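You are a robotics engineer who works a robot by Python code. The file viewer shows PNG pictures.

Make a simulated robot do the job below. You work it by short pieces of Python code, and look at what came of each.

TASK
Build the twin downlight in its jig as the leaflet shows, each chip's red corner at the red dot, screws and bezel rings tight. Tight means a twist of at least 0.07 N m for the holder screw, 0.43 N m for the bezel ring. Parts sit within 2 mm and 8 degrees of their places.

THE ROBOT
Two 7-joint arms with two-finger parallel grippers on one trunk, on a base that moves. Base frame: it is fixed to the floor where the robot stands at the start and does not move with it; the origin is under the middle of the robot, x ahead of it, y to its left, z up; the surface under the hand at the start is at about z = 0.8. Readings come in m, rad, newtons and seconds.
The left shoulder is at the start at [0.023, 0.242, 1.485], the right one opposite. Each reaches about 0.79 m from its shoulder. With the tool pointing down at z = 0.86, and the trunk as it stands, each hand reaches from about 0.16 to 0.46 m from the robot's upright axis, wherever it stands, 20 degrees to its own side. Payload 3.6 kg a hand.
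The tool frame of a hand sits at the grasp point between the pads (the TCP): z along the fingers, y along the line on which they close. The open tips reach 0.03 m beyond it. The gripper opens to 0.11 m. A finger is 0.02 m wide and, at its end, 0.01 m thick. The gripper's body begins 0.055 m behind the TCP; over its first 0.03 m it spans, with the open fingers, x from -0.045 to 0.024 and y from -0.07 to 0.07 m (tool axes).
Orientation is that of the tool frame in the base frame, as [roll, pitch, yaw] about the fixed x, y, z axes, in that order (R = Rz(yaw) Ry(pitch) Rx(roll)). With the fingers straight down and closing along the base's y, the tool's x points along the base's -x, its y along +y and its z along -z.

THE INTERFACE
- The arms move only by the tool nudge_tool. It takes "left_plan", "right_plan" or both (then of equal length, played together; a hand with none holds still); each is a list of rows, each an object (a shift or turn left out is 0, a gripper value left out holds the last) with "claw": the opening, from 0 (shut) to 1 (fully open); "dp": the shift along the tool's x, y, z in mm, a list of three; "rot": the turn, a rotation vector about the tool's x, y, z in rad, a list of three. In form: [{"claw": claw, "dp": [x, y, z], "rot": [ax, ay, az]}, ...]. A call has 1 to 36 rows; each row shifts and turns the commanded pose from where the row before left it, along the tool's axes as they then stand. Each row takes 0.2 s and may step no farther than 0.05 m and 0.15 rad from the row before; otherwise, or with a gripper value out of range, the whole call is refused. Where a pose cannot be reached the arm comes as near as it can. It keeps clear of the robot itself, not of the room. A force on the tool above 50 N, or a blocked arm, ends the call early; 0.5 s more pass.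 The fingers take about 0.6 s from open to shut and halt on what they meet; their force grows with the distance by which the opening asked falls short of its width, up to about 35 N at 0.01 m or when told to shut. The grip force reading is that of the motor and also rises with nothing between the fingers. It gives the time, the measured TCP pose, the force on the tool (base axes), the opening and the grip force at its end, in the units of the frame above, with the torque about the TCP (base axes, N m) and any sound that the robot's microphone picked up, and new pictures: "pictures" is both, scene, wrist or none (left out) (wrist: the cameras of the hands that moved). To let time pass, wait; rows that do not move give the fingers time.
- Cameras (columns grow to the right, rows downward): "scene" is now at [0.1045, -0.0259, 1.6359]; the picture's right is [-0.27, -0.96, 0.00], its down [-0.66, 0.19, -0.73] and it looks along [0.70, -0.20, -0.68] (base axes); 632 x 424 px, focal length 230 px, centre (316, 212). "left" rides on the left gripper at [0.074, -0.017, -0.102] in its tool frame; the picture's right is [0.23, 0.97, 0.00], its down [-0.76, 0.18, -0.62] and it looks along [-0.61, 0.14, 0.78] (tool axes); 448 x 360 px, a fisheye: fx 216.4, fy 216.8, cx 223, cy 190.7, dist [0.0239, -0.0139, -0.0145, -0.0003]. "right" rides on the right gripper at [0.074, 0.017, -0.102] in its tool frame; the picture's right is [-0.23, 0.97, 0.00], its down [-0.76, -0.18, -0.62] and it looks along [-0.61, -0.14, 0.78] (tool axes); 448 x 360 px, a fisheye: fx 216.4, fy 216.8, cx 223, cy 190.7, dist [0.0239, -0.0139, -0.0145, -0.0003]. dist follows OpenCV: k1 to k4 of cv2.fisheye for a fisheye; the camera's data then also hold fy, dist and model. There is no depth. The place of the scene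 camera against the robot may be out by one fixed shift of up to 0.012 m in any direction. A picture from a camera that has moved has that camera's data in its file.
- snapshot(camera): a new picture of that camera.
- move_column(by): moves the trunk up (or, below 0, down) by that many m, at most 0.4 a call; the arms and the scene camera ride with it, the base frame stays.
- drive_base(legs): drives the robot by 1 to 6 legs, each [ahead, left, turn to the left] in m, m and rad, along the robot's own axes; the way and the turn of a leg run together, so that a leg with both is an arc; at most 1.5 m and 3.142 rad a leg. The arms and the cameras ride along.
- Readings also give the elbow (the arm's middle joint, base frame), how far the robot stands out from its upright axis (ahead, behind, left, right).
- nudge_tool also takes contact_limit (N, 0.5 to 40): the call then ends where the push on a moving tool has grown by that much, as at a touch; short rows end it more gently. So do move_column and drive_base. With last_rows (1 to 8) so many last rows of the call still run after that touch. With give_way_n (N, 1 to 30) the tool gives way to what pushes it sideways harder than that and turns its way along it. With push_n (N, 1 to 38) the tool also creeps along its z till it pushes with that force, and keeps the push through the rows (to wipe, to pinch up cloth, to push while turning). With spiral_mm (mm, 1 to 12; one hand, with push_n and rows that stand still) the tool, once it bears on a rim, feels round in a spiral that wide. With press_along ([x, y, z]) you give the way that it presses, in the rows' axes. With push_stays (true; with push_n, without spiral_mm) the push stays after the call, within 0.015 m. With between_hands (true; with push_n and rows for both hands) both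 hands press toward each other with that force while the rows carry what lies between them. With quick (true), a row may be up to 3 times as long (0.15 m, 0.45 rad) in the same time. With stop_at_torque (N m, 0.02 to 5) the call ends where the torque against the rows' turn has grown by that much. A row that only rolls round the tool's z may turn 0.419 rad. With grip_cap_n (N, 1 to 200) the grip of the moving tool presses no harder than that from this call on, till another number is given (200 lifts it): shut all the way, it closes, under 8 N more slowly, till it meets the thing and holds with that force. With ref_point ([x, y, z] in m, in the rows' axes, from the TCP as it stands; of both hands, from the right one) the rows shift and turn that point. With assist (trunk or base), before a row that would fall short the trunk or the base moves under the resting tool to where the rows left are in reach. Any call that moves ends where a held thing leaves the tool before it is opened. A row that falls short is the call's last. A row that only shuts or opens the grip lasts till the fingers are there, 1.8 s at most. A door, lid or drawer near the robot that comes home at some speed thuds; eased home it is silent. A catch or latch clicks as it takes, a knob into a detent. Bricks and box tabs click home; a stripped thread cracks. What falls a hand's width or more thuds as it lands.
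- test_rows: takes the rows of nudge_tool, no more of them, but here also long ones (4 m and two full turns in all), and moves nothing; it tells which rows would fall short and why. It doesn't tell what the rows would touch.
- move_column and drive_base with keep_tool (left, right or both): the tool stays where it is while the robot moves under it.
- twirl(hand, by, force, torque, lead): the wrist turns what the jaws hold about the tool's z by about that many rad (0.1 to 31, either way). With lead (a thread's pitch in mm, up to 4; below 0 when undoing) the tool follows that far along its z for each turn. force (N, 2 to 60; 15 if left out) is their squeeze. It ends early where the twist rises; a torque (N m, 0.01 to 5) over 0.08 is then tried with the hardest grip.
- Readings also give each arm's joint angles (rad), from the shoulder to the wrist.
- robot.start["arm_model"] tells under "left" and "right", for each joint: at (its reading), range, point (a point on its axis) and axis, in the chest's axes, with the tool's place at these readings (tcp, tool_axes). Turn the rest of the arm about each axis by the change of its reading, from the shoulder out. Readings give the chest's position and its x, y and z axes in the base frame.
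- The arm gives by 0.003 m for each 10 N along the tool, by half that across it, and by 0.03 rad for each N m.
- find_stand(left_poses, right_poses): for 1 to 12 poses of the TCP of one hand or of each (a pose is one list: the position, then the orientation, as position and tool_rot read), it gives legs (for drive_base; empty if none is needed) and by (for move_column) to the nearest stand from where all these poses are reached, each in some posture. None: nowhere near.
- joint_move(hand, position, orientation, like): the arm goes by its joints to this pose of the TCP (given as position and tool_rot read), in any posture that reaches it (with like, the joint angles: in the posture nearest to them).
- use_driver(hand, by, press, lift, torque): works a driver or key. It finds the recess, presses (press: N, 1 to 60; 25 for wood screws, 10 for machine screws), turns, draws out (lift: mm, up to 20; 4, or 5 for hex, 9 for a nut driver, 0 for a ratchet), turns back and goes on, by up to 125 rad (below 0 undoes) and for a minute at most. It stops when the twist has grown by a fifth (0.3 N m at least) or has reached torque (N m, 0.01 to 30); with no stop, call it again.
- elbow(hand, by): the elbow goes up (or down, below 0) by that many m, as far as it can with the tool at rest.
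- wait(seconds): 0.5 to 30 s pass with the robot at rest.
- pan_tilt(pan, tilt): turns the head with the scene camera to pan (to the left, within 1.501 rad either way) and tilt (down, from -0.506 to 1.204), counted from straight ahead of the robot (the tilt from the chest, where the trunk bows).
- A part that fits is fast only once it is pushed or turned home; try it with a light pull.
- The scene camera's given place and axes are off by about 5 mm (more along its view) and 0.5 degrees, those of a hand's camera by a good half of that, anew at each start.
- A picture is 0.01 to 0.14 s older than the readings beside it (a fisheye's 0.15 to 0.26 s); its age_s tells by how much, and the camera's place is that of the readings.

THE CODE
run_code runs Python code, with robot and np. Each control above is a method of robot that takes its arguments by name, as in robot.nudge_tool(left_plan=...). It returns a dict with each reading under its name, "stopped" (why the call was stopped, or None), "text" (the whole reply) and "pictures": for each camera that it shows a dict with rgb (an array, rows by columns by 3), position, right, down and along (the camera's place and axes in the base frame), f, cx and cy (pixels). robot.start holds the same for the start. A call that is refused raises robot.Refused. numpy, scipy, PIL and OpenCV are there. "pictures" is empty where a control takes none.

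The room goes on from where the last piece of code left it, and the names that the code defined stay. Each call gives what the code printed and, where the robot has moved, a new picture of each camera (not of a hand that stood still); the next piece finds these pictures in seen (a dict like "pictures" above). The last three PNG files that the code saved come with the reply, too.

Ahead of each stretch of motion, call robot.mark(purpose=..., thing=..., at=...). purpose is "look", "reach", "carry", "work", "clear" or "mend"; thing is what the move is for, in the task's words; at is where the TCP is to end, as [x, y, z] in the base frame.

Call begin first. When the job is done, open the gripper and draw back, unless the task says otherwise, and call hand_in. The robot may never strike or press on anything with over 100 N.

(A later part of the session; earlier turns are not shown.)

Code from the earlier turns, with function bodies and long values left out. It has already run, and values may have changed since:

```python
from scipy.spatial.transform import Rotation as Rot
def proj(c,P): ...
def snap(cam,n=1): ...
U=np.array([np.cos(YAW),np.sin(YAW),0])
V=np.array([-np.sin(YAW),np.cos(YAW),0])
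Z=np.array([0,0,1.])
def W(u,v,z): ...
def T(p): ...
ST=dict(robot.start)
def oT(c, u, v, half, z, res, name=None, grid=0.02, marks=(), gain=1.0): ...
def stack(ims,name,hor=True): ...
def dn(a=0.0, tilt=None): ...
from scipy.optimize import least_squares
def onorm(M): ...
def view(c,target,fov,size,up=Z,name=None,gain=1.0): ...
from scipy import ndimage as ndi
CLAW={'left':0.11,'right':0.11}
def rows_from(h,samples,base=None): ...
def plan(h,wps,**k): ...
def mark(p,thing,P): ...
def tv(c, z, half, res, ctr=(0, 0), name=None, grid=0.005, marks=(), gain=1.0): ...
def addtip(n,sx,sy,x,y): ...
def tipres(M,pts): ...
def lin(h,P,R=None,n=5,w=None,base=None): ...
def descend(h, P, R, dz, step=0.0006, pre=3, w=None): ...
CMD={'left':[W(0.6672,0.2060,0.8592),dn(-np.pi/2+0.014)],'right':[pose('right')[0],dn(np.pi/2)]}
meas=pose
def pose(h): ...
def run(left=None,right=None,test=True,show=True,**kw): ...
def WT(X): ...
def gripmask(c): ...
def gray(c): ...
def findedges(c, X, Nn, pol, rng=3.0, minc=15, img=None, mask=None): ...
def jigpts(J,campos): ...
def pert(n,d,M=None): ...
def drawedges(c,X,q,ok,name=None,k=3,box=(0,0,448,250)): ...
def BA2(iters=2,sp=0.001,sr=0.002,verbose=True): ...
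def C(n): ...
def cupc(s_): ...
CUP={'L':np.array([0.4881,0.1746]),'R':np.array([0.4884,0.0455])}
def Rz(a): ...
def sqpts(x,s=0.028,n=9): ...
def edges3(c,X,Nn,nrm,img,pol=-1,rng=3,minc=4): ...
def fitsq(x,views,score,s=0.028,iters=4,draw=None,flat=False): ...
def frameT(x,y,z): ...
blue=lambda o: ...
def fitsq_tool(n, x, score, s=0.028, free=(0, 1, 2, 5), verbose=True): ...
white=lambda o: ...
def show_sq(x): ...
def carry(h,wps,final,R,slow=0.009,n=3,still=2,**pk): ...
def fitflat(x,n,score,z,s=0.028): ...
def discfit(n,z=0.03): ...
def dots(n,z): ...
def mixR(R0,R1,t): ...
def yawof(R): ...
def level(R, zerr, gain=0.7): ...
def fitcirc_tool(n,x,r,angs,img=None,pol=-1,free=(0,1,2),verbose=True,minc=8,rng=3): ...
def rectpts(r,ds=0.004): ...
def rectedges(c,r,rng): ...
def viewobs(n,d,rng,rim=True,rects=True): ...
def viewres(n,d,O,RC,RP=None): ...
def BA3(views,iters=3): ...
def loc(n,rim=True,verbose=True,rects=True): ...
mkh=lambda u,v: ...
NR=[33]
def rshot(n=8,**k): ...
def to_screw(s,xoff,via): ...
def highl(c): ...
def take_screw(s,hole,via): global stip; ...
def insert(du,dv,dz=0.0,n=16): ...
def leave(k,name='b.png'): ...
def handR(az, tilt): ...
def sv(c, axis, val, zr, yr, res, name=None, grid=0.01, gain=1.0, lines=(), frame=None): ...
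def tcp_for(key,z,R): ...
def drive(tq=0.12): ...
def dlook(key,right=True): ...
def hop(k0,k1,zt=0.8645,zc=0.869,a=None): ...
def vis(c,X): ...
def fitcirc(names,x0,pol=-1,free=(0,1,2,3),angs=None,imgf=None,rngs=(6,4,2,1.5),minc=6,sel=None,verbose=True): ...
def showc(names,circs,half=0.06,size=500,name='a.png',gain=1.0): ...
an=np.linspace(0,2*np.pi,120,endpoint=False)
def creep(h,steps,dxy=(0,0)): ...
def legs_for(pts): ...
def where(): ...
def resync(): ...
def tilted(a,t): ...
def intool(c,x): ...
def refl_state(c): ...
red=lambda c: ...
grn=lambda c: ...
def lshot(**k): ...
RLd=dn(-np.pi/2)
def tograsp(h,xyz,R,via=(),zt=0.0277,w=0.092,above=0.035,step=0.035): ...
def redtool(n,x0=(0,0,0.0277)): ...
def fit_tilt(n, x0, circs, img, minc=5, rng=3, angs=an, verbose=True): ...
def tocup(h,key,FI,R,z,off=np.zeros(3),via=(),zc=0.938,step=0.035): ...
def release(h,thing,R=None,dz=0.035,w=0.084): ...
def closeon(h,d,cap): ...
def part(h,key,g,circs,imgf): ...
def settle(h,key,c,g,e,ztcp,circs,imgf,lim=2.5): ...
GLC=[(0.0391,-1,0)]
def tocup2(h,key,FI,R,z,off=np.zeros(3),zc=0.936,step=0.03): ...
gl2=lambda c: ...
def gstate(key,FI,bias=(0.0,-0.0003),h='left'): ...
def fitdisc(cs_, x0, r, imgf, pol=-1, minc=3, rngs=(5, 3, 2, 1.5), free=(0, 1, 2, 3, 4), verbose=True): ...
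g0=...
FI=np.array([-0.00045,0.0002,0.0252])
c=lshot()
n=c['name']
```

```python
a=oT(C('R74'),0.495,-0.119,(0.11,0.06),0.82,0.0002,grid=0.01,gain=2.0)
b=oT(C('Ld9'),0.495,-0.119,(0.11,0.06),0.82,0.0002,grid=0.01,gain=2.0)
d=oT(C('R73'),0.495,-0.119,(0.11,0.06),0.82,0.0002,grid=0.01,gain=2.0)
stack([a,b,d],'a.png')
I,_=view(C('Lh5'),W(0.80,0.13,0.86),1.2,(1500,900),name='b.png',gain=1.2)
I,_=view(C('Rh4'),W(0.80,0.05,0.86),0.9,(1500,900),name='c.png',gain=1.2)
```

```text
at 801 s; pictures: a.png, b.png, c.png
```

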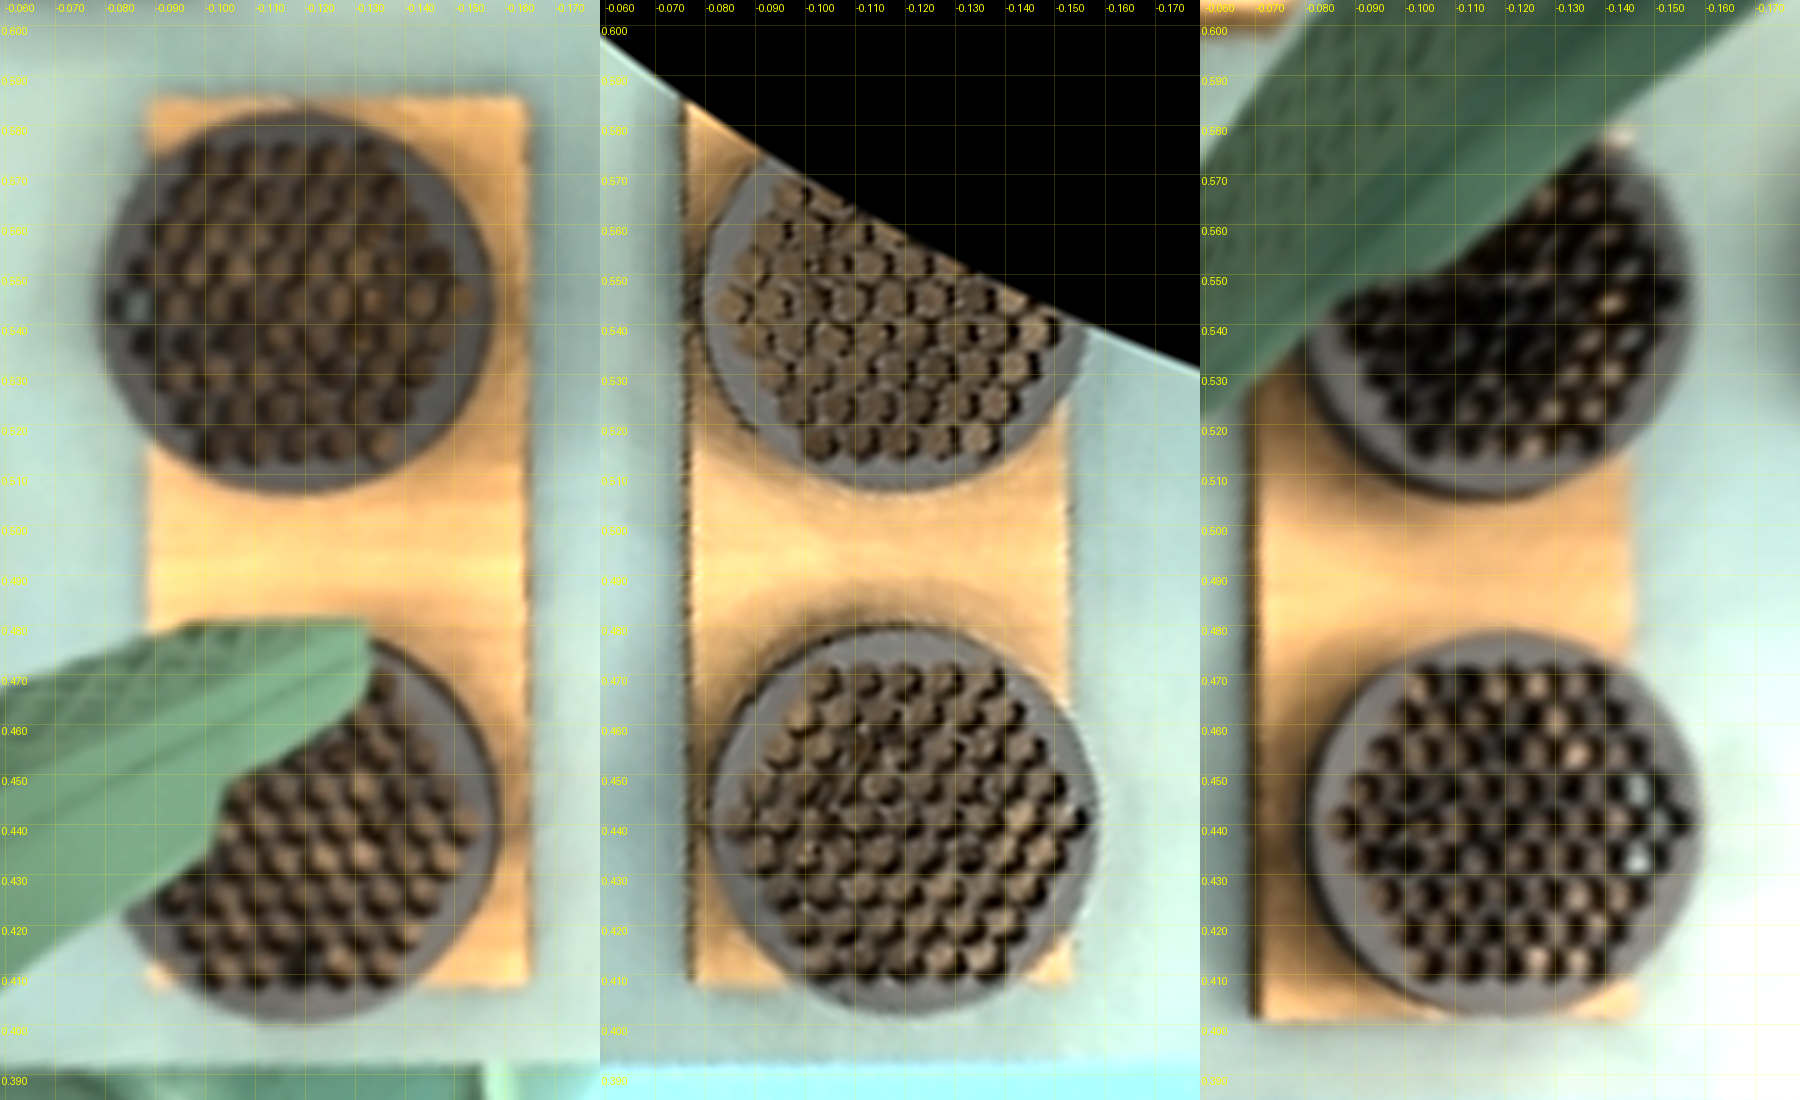

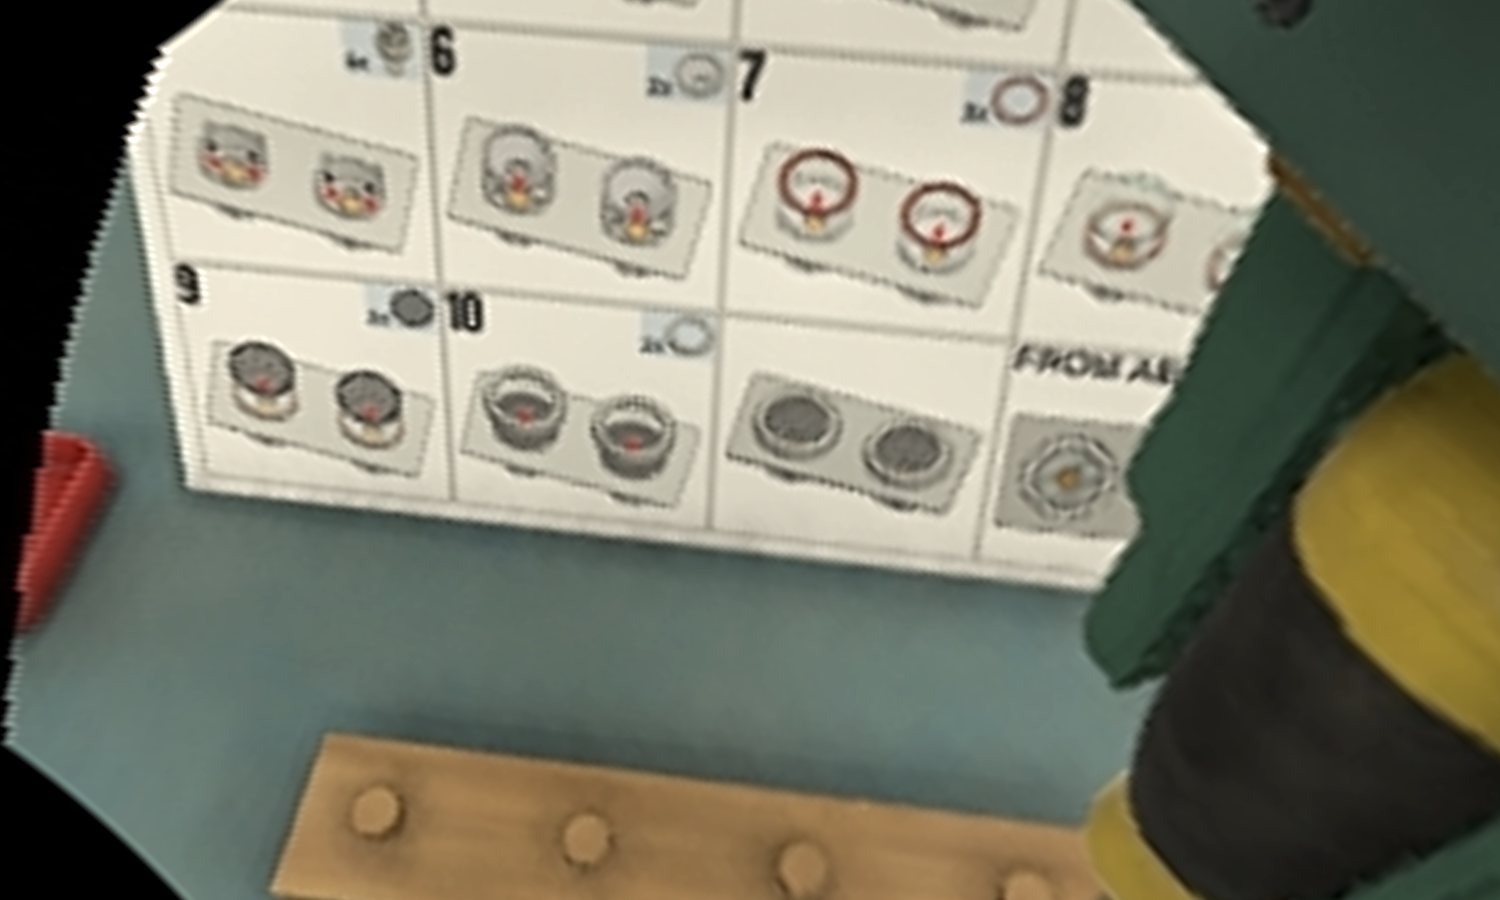

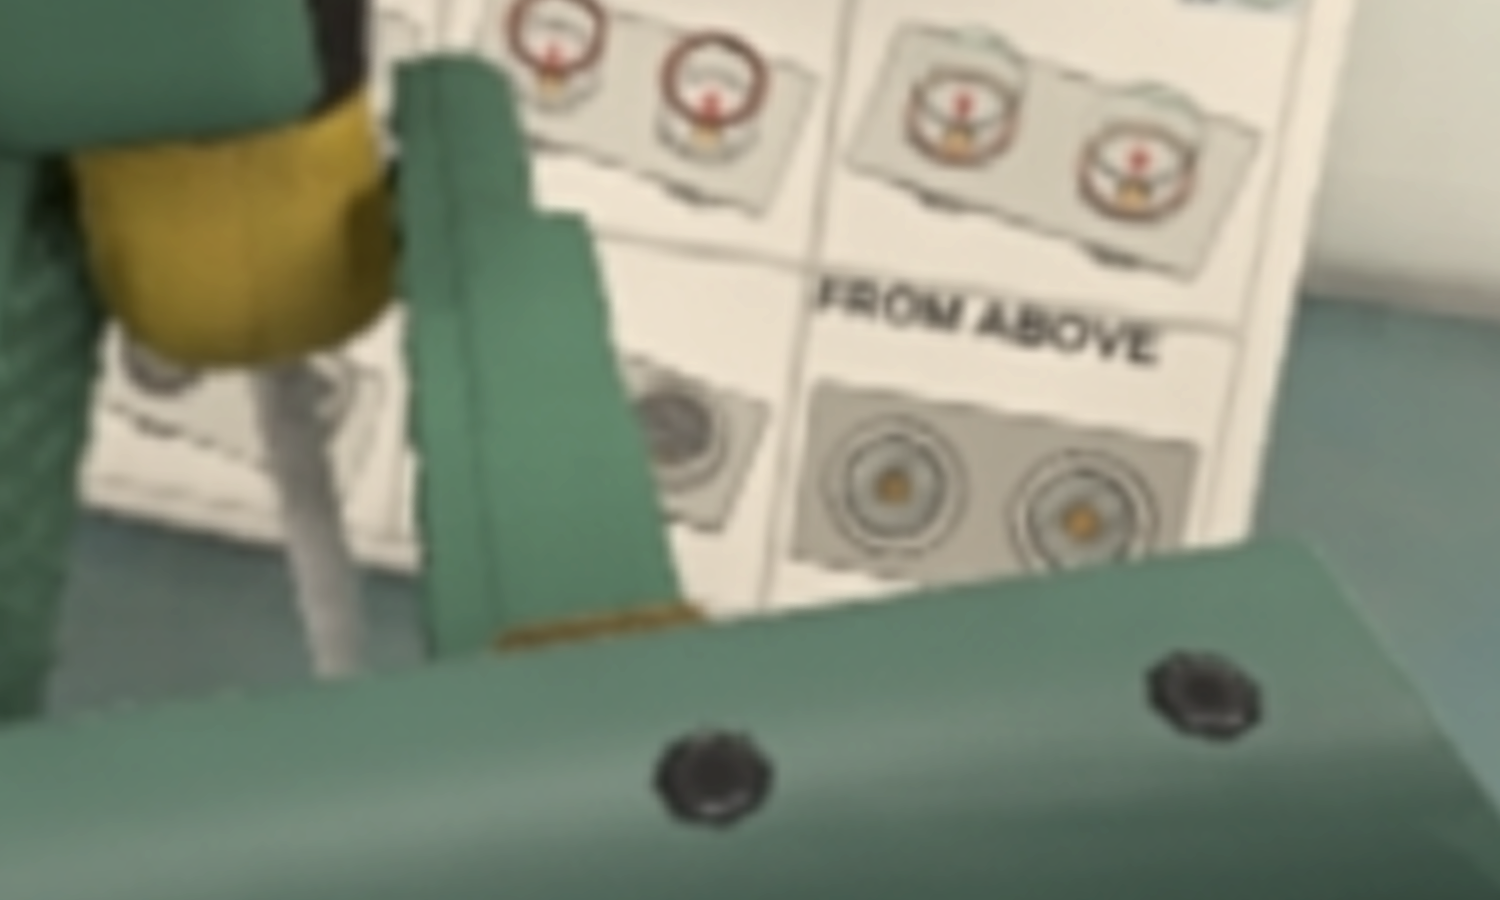

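```python
VS=['R74','R75','R73','R67','Ld9','Ld7','L46','L65','R55']
LV=[]
for u0,v0 in((0.544,-0.118),(0.441,-0.1195)):
    xt=fitcirc(VS,[u0,v0,0.82,0.039],pol=1,free=(0,1,2),sel=lambda d:d<-0.1,minc=5,rngs=(4,2,1.5))
    xb=fitcirc(VS,[xt[0],xt[1],0.816,0.039],pol=1,free=(2,),sel=lambda d:d>0.3,minc=5,rngs=(4,2,1.5))
    LV.append(xt)
showc(['R74','R73','Ld7'],[LV[1],xb],half=0.05,size=600,gain=2)
RG=[]
for u0,v0,vs in((0.56,-0.265,['R74','R75','R55','R56','R67','R58','R73']),(0.888,-0.275,['R74','R75','R55','R56','R53','R54','R51','Rd1'])):
    showc(vs[:4],[[u0,v0,0.82,0.0475]],half=0.07,size=450,name='b.png' if u0<0.7 else 'c.png')
```

```text
['R74', 'R75', 'R73', 'R67', 'Ld9', 'Ld7', 'L46', 'L65', 'R55'] [ 0.5446 -0.1178  0.8206  0.039 ] n [57, 57, 28, 38, 23, 56, 0, 0, 0] res 0.31
['R74', 'R75', 'R73', 'R67', 'Ld9', 'Ld7', 'L46', 'L65', 'R55'] [ 0.5446 -0.1178  0.8161  0.039 ] n [49, 49, 29, 39, 22, 48, 39, 43, 0] res 0.24
['R74', 'R75', 'R73', 'R67', 'Ld9', 'Ld7', 'L46', 'L65', 'R55'] [ 0.4404 -0.1191  0.8212  0.039 ] n [25, 25, 56, 19, 56, 55, 0, 0, 5] res 0.40
['R74', 'R75', 'R73', 'R67', 'Ld9', 'Ld7', 'L46', 'L65', 'R55'] [ 0.4404 -0.1191  0.8165  0.039 ] n [33, 32, 49, 13, 40, 47, 43, 45, 6] res 0.28
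at 801 s; pictures: a.png, b.png, c.png
```

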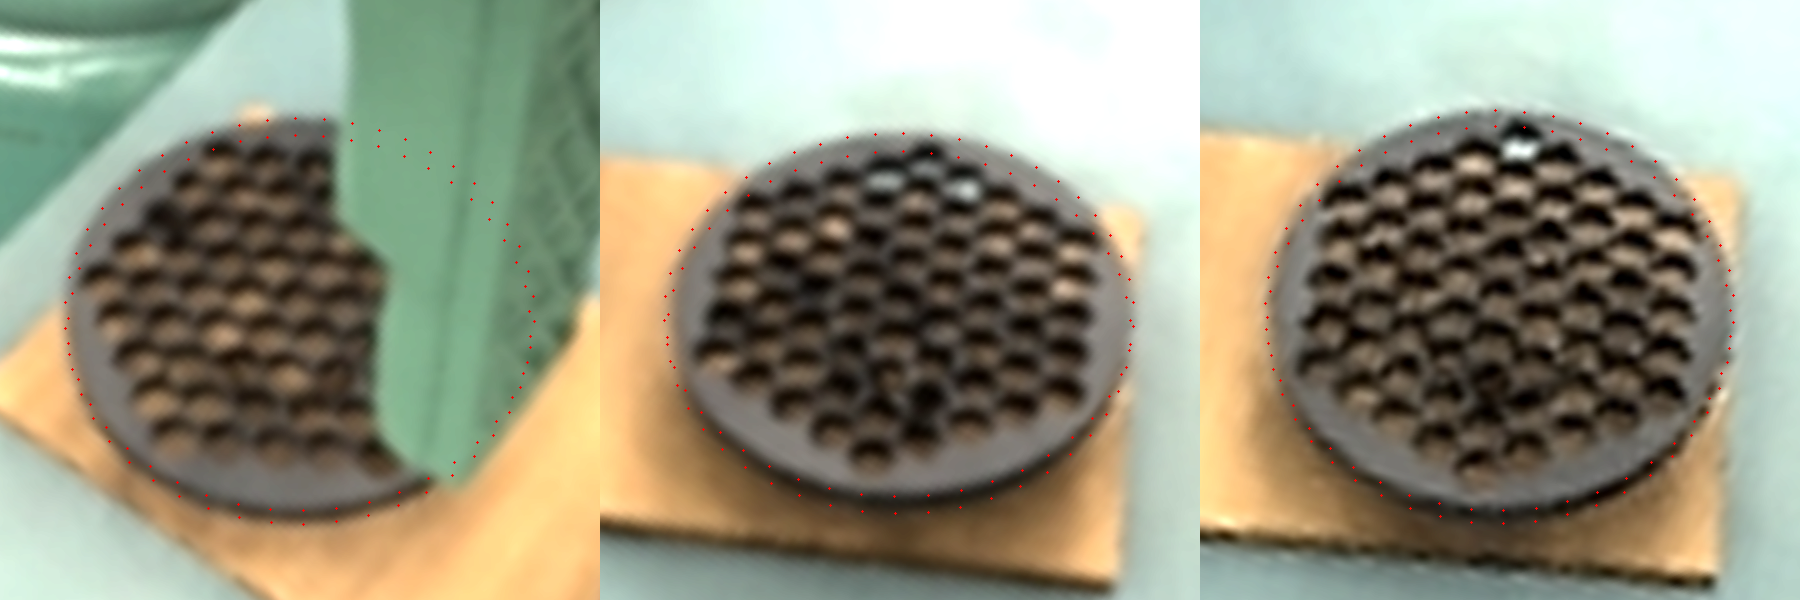

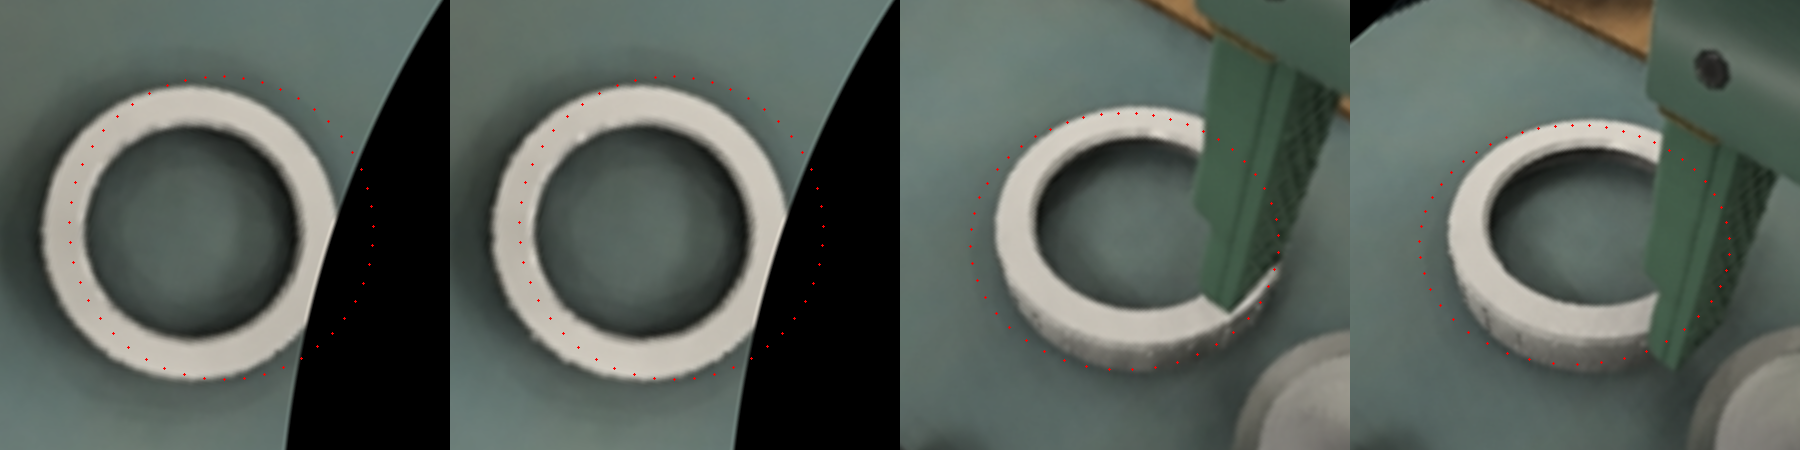

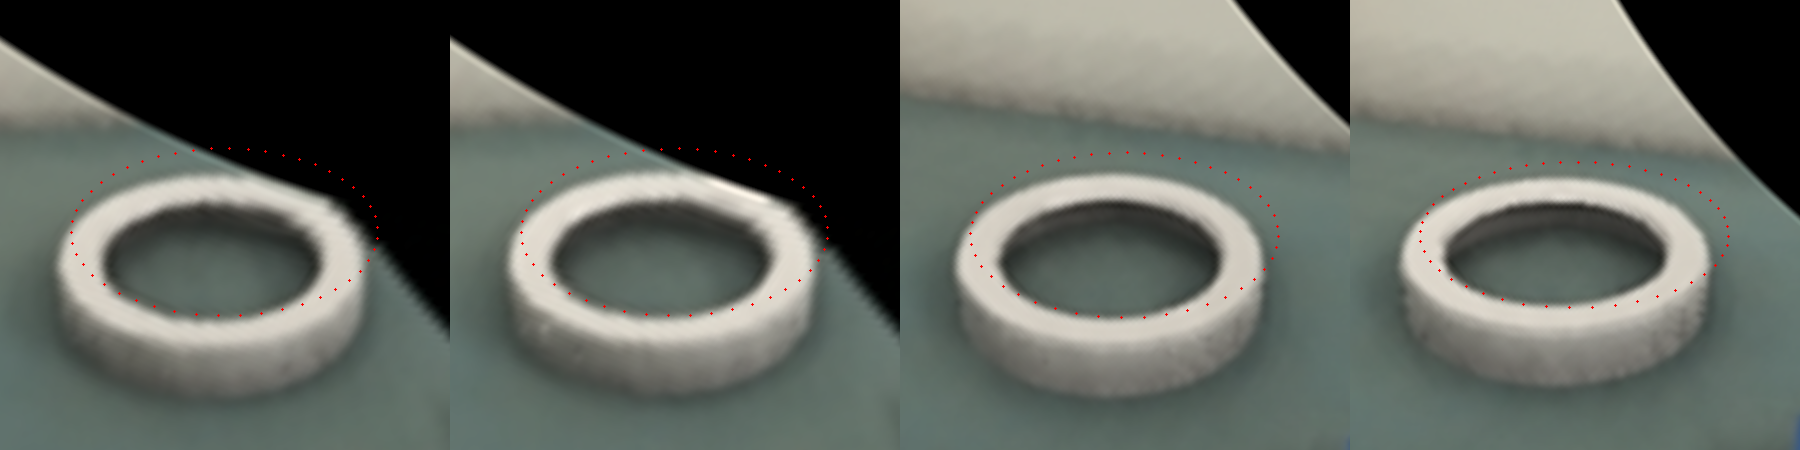

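```python
RRd=dn(np.pi/2)
rr,Pg=tograsp('right',LV[0],RRd,zt=0.0243,w=0.092,step=0.03)
P,R=pose('left')
ll=plan('left',[(P+Z*0.02+0.04*V,R,0.09),(W(0.53,0.36,0.98),R,0.09)],step=0.03)
mark('reach','louvre 1',Pg)
r=run(left=ll,right=rr)
c=rshot(rim=False); n='R%d'%(NR[0]-1)
def fit_louvre(n,x0,th=0.0047,r_=0.039,free=(0,1,2,3),rng=4,verbose=True,minc=4):
    # top edge on the far side, bottom edge on the near side; x = centre of the top face in the tool frame, tilt about y
    c=C(n); M=np.stack([U,V,Z],1); x=np.array(list(x0)+[0.0]*(4-len(x0)),float); im=np.sqrt(np.maximum(gray(c),0)).astype(np.float32)*16; free=list(free)
    cam=c['R'].T@(c['position']-c['P']); d=cam[:2]/np.linalg.norm(cam[:2]); cs_=np.cos(an)*d[0]+np.sin(an)*d[1]; lim=r_/np.linalg.norm(cam[:2])
    dz=np.where(cs_>lim,th,0.0); keep=abs(cs_-lim)>0.12
    def geo(x):
        Rt=Rot.from_rotvec([0,x[3],0]).as_matrix(); e=np.stack([np.cos(an),np.sin(an),0*an],1)@Rt.T
        return (c['P']+(x[:3]+dz[:,None]*Rt[:,2]+r_*e)@c['R'].T)@M, e@c['R'].T@M, (c['R']@Rt[:,2])@M
    for it in range(4):
        X,e,nz=geo(x); q,nn,ok=edges3(c,X,e,nz,im,pol=1,rng=rng if it<2 else 1.5,minc=minc); ok&=keep
        def f(y):
            x2=x.copy(); x2[free]=y; return ((proj(c,WT(geo(x2)[0]))-q)*nn).sum(1)[ok]
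        s_=least_squares(f,x[free],loss='soft_l1',f_scale=0.3,x_scale=np.array([1e-3]*3+[1e-2])[free]); x[free]=s_.x
    if verbose: print(n,'louvre top in tool mm',np.round(x[:3]*1e3,2),'tilt %.3f'%x[3],'n',ok.sum(),'res %.2f'%(1.5*np.median(abs(s_.fun))))
    return x
g=fit_louvre(n,[0,0,0.0243]); g=fit_louvre(n,g[:3],free=(0,1,2))
tv(C(n),g[2],0.05,0.00012,name='a.png',grid=0,marks=[(g[0],g[1],0.039)],gain=1.6)
```

```text
t 803.1 stopped: None
  left T [0.5324 0.3606 0.98  ] a -1.572 zaxis [-0.001  0.002 -1.   ] F [0.  0.3 0.8] M [0.01 0.04 0.02] w 0.09 g 0.0 
     q [1.548, 1.155, -1.812, 2.311, 1.787, -1.618, 0.099] elb [0.4  0.61 1.24]
  right T [ 0.542  -0.1185  0.8456] a 1.571 zaxis [ 0.002 -0.    -1.   ] F [-0.4  0.2  0.2] M [ 0.01 -0.03  0.01] w 0.0913 g 0.0 
     q [0.707, 0.836, -1.22, 2.018, 1.408, -1.778, 0.084] elb [ 0.39 -0.36  1.08]
  >> left joints allow a turn about the tool's z of : [3.142, -2.793]
  >> right joints allow a turn about the tool's z of : [2.967, -3.142]
   cmd [0.53 0.36 0.98] meas-cmd mm [ 2.4  0.6 -0. ]
   cmd [ 0.5446 -0.1178  0.8449] meas-cmd mm [-2.6 -0.7  0.7]
R76 true TCP [ 0.5431 -0.1184  0.8451] +- [0.21 0.11 0.2 ] corr [ 1.1  0.1 -0.5 -2.2 -0.3  5.6] zaxis [ 0.0019 -0.0021 -1.    ] a 1.5762 {'jig': 0, 'block': 8, 'rack': 0, 'lboard': 68} res 0.25
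R76 louvre top in tool mm [-1.27 -1.26 25.01] tilt -0.008 n 104 res 0.15
R76 louvre top in tool mm [-1.21 -1.23 24.75] tilt 0.000 n 105 res 0.18
at 803 s; pictures: scene, right, left, a.png
```

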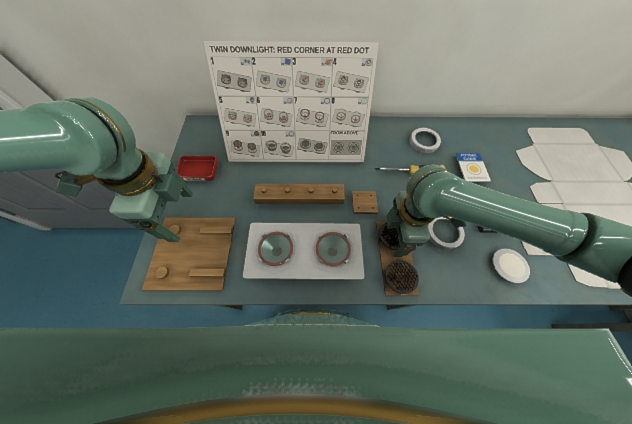

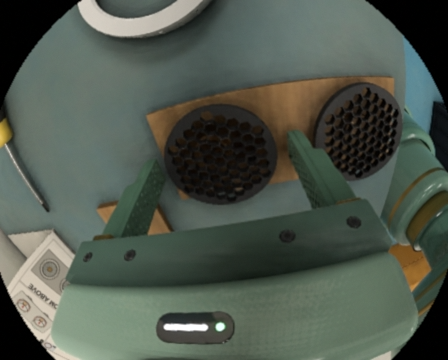

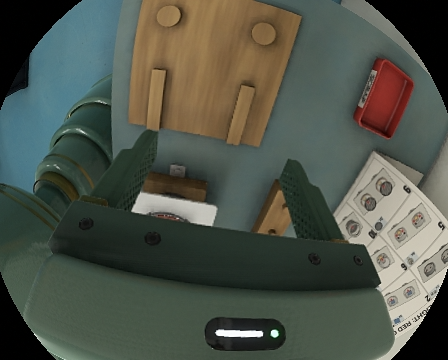

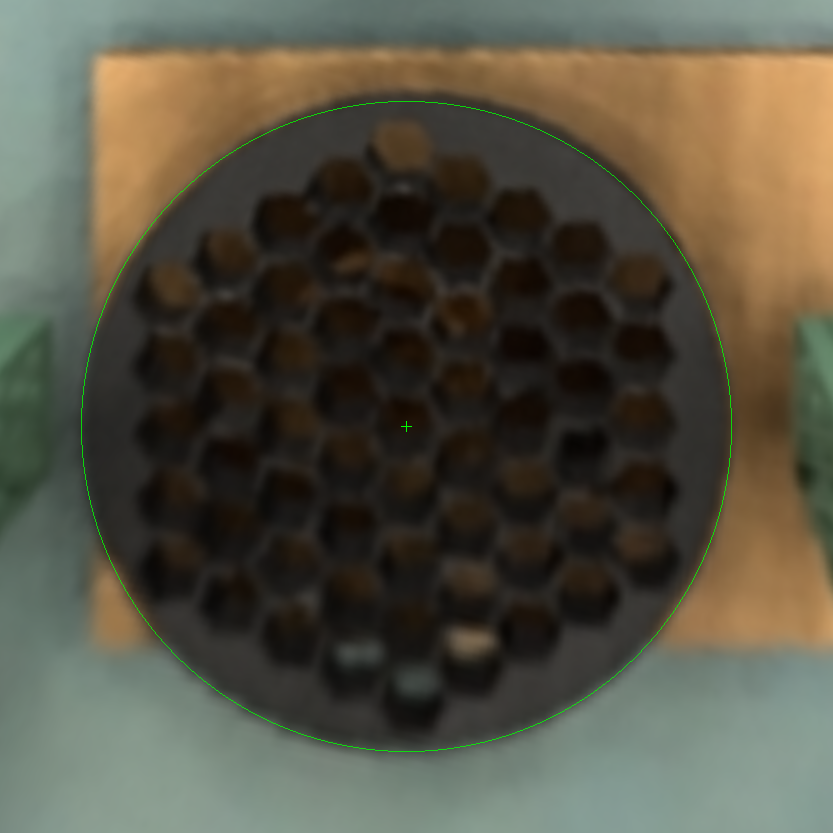

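```python
r=closeon('right',[-0.0007,-0.0008,0.0009],15)
c=rshot(rim=False); n='R%d'%(NR[0]-1); g=fit_louvre(n,[0,0,0.024])
def lstate(key,g,bias=(0,0)):
    c=rshot(rim=False,verbose=False); n='R%d'%(NR[0]-1); c['name']=n; g=fit_louvre(n,g)
    b=g[:3]+0.0047*np.array([np.sin(g[3]),0,np.cos(g[3])]); pp=T(c['P']+c['R']@b); e=np.array(CUP[key])+np.array(bias)-pp[:2]
    print('TCP',np.round(T(c['P']),4),'zax',np.round(T(c['R'][:,2]),4),'underside',np.round(pp,4),'to go mm',np.round(e*1e3,2)); return c,g,e
if 0.075<ST['right_gripper_width']<0.079 and g[2]<0.0255:
    mark('carry','louvre 1',W(*CUP['L'],0.9127))
    FI=g[:3]+np.array([0,0,0.0047])
    P,R=pose('right'); r=run(right=rows_from('right',[(P+Z*0.003,R,None),(P+Z*0.01,R,None),(P+Z*0.025,R,None)]),show=False)
    if r['stopped'] is None:
        r=run(right=tocup2('right','L',FI,RRd,0.893,off=0.0012*U,zc=0.935,step=0.02))
        c,g,e=lstate('L',g)
```

```text
t 805.1 stopped: None
  right T [ 0.5435 -0.1178  0.8465] a 1.571 zaxis [ 0.002 -0.    -1.   ] F [-0.9  0.   0.2] M [-0.   -0.02  0.01] w 0.0768 g 12.6 
     q [0.709, 0.831, -1.22, 2.009, 1.408, -1.778, 0.082] elb [ 0.39 -0.36  1.08]
  >> left_mean force : [-0.2, 0.14, -0.03]
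  >> right_mean force : [-0.19, -0.02, 1.22]
  >> right joints allow a turn about the tool's z of : [2.967, -3.142]
   cmd [ 0.5454 -0.1171  0.844 ] meas-cmd mm [-1.9 -0.8  2.5]
R77 true TCP [ 0.5443 -0.1172  0.8448] +- [0.19 0.12 0.19] corr [ 0.8  0.6 -1.7 -1.9  0.3  5.7] zaxis [ 0.0013 -0.0019 -1.    ] a 1.5763 {'jig': 0, 'block': 11, 'rack': 0, 'lboard': 61} res 0.27
R77 louvre top in tool mm [-0.16  0.12 24.65] tilt -0.008 n 83 res 0.13
t 808.1 stopped: stopped in row 8 (right hand): the held thing left the tool; the commanded pose is now the measured one
  right T [ 0.5246 -0.013   0.9216] a 1.572 zaxis [ 0.006 -0.005 -1.   ] F [0.2 1.2 0.1] M [ 0.06  0.01 -0.02] w 0.061 g 0.0 
     q [0.946, 0.571, -1.354, 2.138, 1.693, -2.126, 0.616] elb [ 0.47 -0.3   1.09]
  >> right joints allow a turn about the tool's z of : [2.443, -3.665]
  >> stopped in row 8 (right hand) : the held thing left the tool; the commanded pose is now the measured one
   cmd [ 0.5252 -0.0121  0.9206] meas-cmd mm [-0.6 -1.   1. ]
R78 louvre top in tool mm [ 28.88  -0.35 -69.14] tilt -0.343 n 10 res 0.40
TCP [ 0.5251 -0.0129  0.9206] zax [ 0.0078 -0.0006 -1.    ] underside [ 0.5251 -0.0401  0.9853] to go mm [-36.99 214.72]
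at 809 s; pictures: scene, right
```

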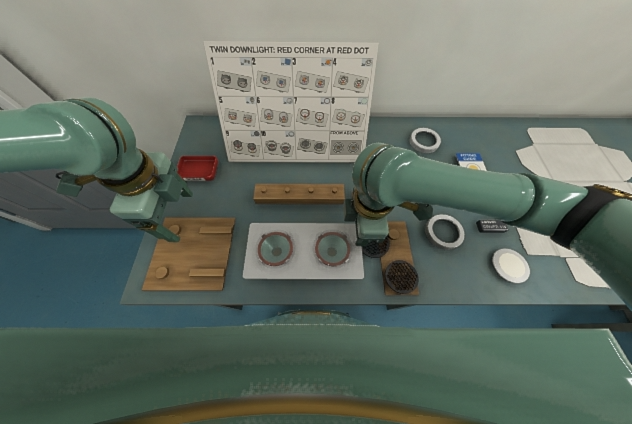

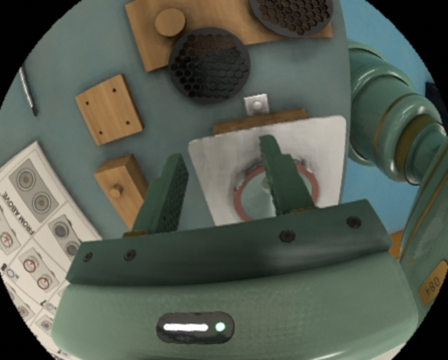

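```python
print({k:v for k,v in r.items() if k not in robot.start})
c=rshot(rim=False); n='R%d'%(NR[0]-1); cs=snap('scene',12)
a=oT(c,0.51,-0.06,0.09,0.81,0.0002,grid=0.01,gain=1.6)
b,_=view(cs,W(0.51,-0.06,0.815),0.35,(900,900),gain=1.5)
stack([a,b],'a.png')
oT(c,0.52,0.02,0.11,0.8713,0.00025,'b.png',grid=0.01,marks=[(*CUP['R'],0.039),(0.4884+0.064,0.1101-0.1305),(0.4884-0.064,0.1101-0.1305)])
```

```text
{"right joints allow a turn about the tool's z of": [2.443, -3.665], 'stopped in row 8 (right hand)': 'the held thing left the tool; the commanded pose is now the measured one'}
R79 true TCP [ 0.5252 -0.0125  0.9199] +- [0.21 0.15 0.15] corr [ 0.6  0.5 -1.7  3.2 -0.6  3.5] zaxis [ 0.0062 -0.0017 -1.    ] a 1.5751 {'jig': 42, 'block': 64, 'rack': 35, 'lboard': 41} res 0.14
at 811 s; pictures: a.png, b.png
```

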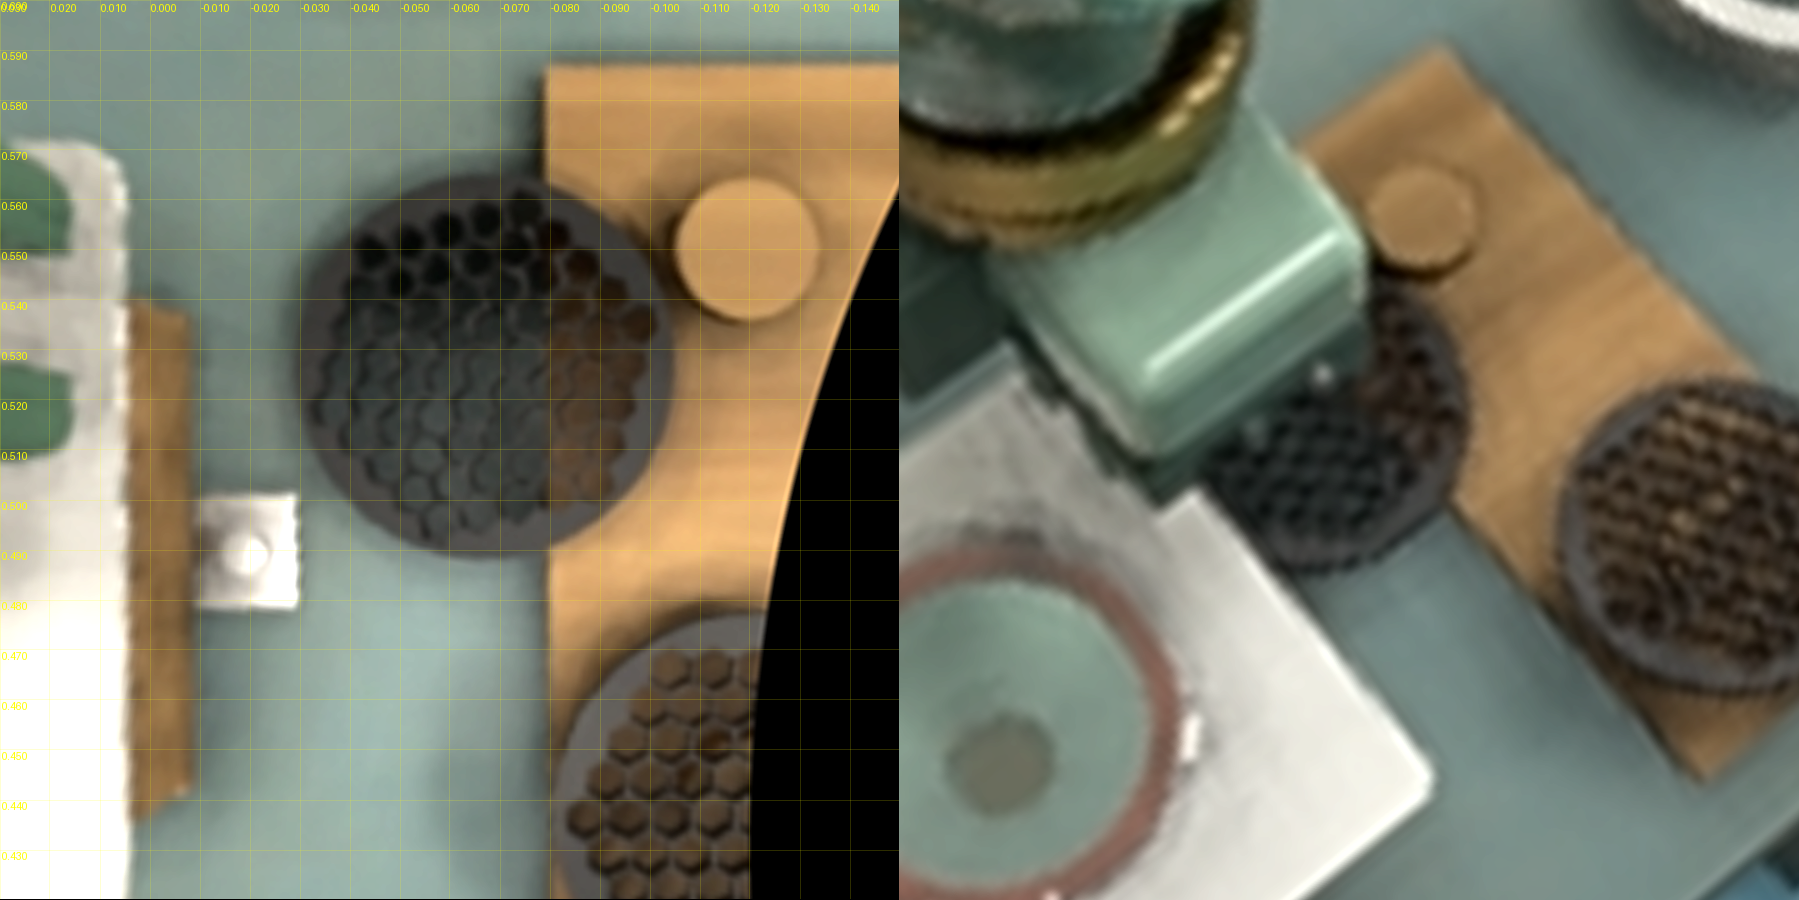

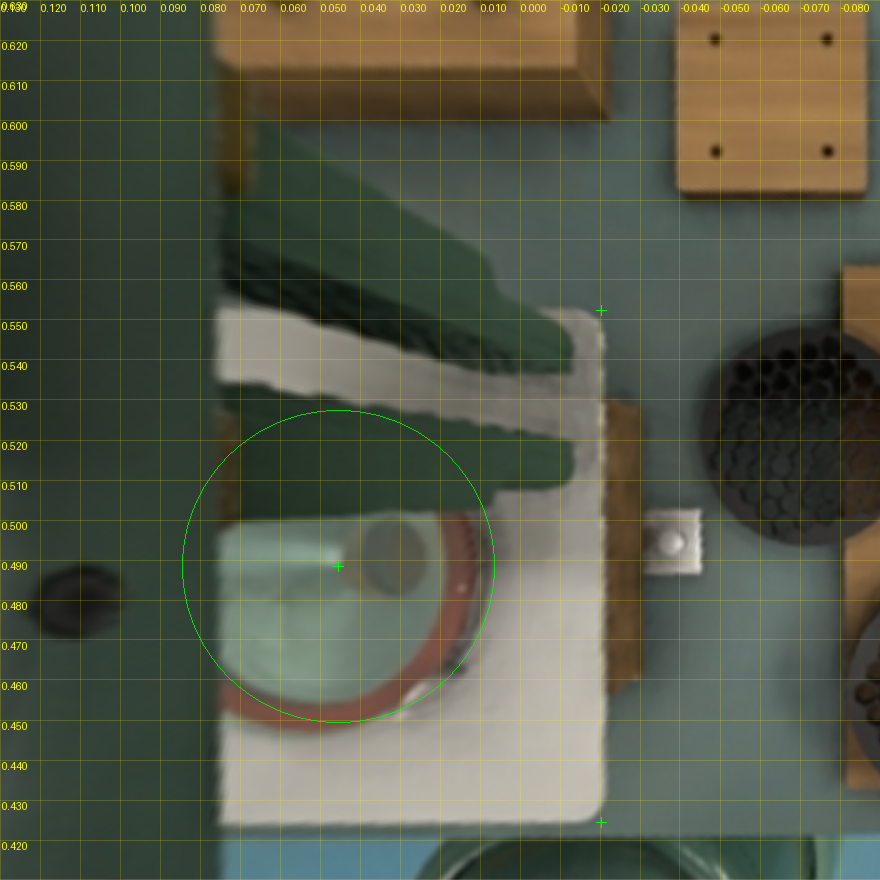

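```python
sq=lambda c:np.sqrt(np.maximum(gray(c),0)).astype(np.float32)*16
xl=fitdisc([c],[0.5265,-0.0665,0.8085,-0.096,0],0.039,sq,pol=1,minc=2,free=(0,1,2))
xl2=fitdisc([c],xl,0.039,sq,pol=1,minc=2)
def hexyaw(I,res):
    # turn of the honeycomb from its spectrum (deg, modulo 60), picture up = +u, left = +v
    a=np.asarray(I.convert('L'),float); H,Wd=a.shape; yy,xx=np.mgrid[:H,:Wd]; du=(H/2-yy-.5)*res; dv=(Wd/2-xx-.5)*res
    w=np.clip(1-(np.hypot(du,dv)/0.03)**2,0,1); a=np.log(a+8); a=(a-ndi.gaussian_filter(a,0.004/res))*w
    best=(0,)
    for p in np.arange(0.0066,0.0076,0.0001):
        for t in np.radians(np.arange(-30,30,0.5)):
            s_=sum(abs((a*np.exp(2j*np.pi*(du*np.cos(t+k*np.pi/3)+dv*np.sin(t+k*np.pi/3))/p)).sum()) for k in range(3))
            if s_>best[0]: best=(s_,np.degrees(t),p)
    return best[1:]
print('now',hexyaw(oT(c,xl[0],xl[1],0.032,xl[2],0.0005,grid=0),0.0005))
print('before',hexyaw(oT(C('R76'),0.5446,-0.1178,0.032,0.8206,0.0005,grid=0),0.0005),'other',hexyaw(oT(C('Ld9'),0.4404,-0.1191,0.032,0.8206,0.0005,grid=0),0.0005))
```

```text
[ 0.5269 -0.0661  0.8077 -0.096   0.    ] n [106] res 0.20
[ 0.5268 -0.0661  0.8071 -0.0794 -0.0292] n [106] res 0.17
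now (np.float64(11.5), np.float64(0.0072000000000000015))
before (np.float64(1.5000000000000002), np.float64(0.007400000000000002)) other (np.float64(0.5), np.float64(0.007000000000000001))
at 811 s; pictures: none, as the robot has not moved
```

```python
CMD['right']=[c['P'].copy(),meas('right')[1]]; CLAW['right']=0.03
Rg=Rot.from_rotvec(-0.085*U).as_matrix()@RRd
Pg=W(0.5275,-0.0655,0.8075)-Rg[:,2]*0.0265
mark('mend','louvre 1',Pg)
rows=plan('right',[(W(0.527,-0.06,0.905),mixR(RRd,Rg,0.6),0.09),(Pg+Z*0.02,Rg,0.09)],step=0.02); b=(Pg+Z*0.02,Rg)
rows+=rows_from('right',lin('right',Pg,Rg,4,0.09,base=b),base=b)+[{},{}]
r=run(right=rows,contact_limit=4)
c=rshot(rim=False); n='R%d'%(NR[0]-1); g=fit_louvre(n,[0,0,0.0265])
stack([tv(C(m),zz,0.045,0.00012,grid=0,gain=2.2) for m,zz in(('R76',0.0248),(n,g[2]))],'a.png')
```

```text
t 816.1 stopped: None
  right T [ 0.5271 -0.0614  0.8346] a 1.574 zaxis [-0.005 -0.08  -0.997] F [-0.4 -0.  -0.3] M [0.01 0.   0.  ] w 0.0896 g 0.0 
     q [0.75, 0.644, -1.342, 1.972, 1.407, -1.955, 0.328] elb [ 0.42 -0.31  1.06]
  >> left_mean force : [0.18, 0.04, 0.08]
  >> right_mean force : [-0.28, 0.42, -0.23]
  >> right joints allow a turn about the tool's z of : [3.316, -3.316]
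   cmd [ 0.5275 -0.0633  0.8339] meas-cmd mm [-0.4  1.8  0.7]
R80 true TCP [ 0.5283 -0.0622  0.8346] +- [0.13 0.11 0.17] corr [ 1.3 -0.8  0.  -1.8  0.   1.4] zaxis [-0.0053 -0.0817 -0.9966] a 1.5750 {'jig': 0, 'block': 40, 'rack': 0, 'lboard': 62} res 0.08
R80 louvre top in tool mm [ 1.45  1.54 25.93] tilt 0.028 n 90 res 0.15
at 816 s; pictures: scene, right, a.png
```

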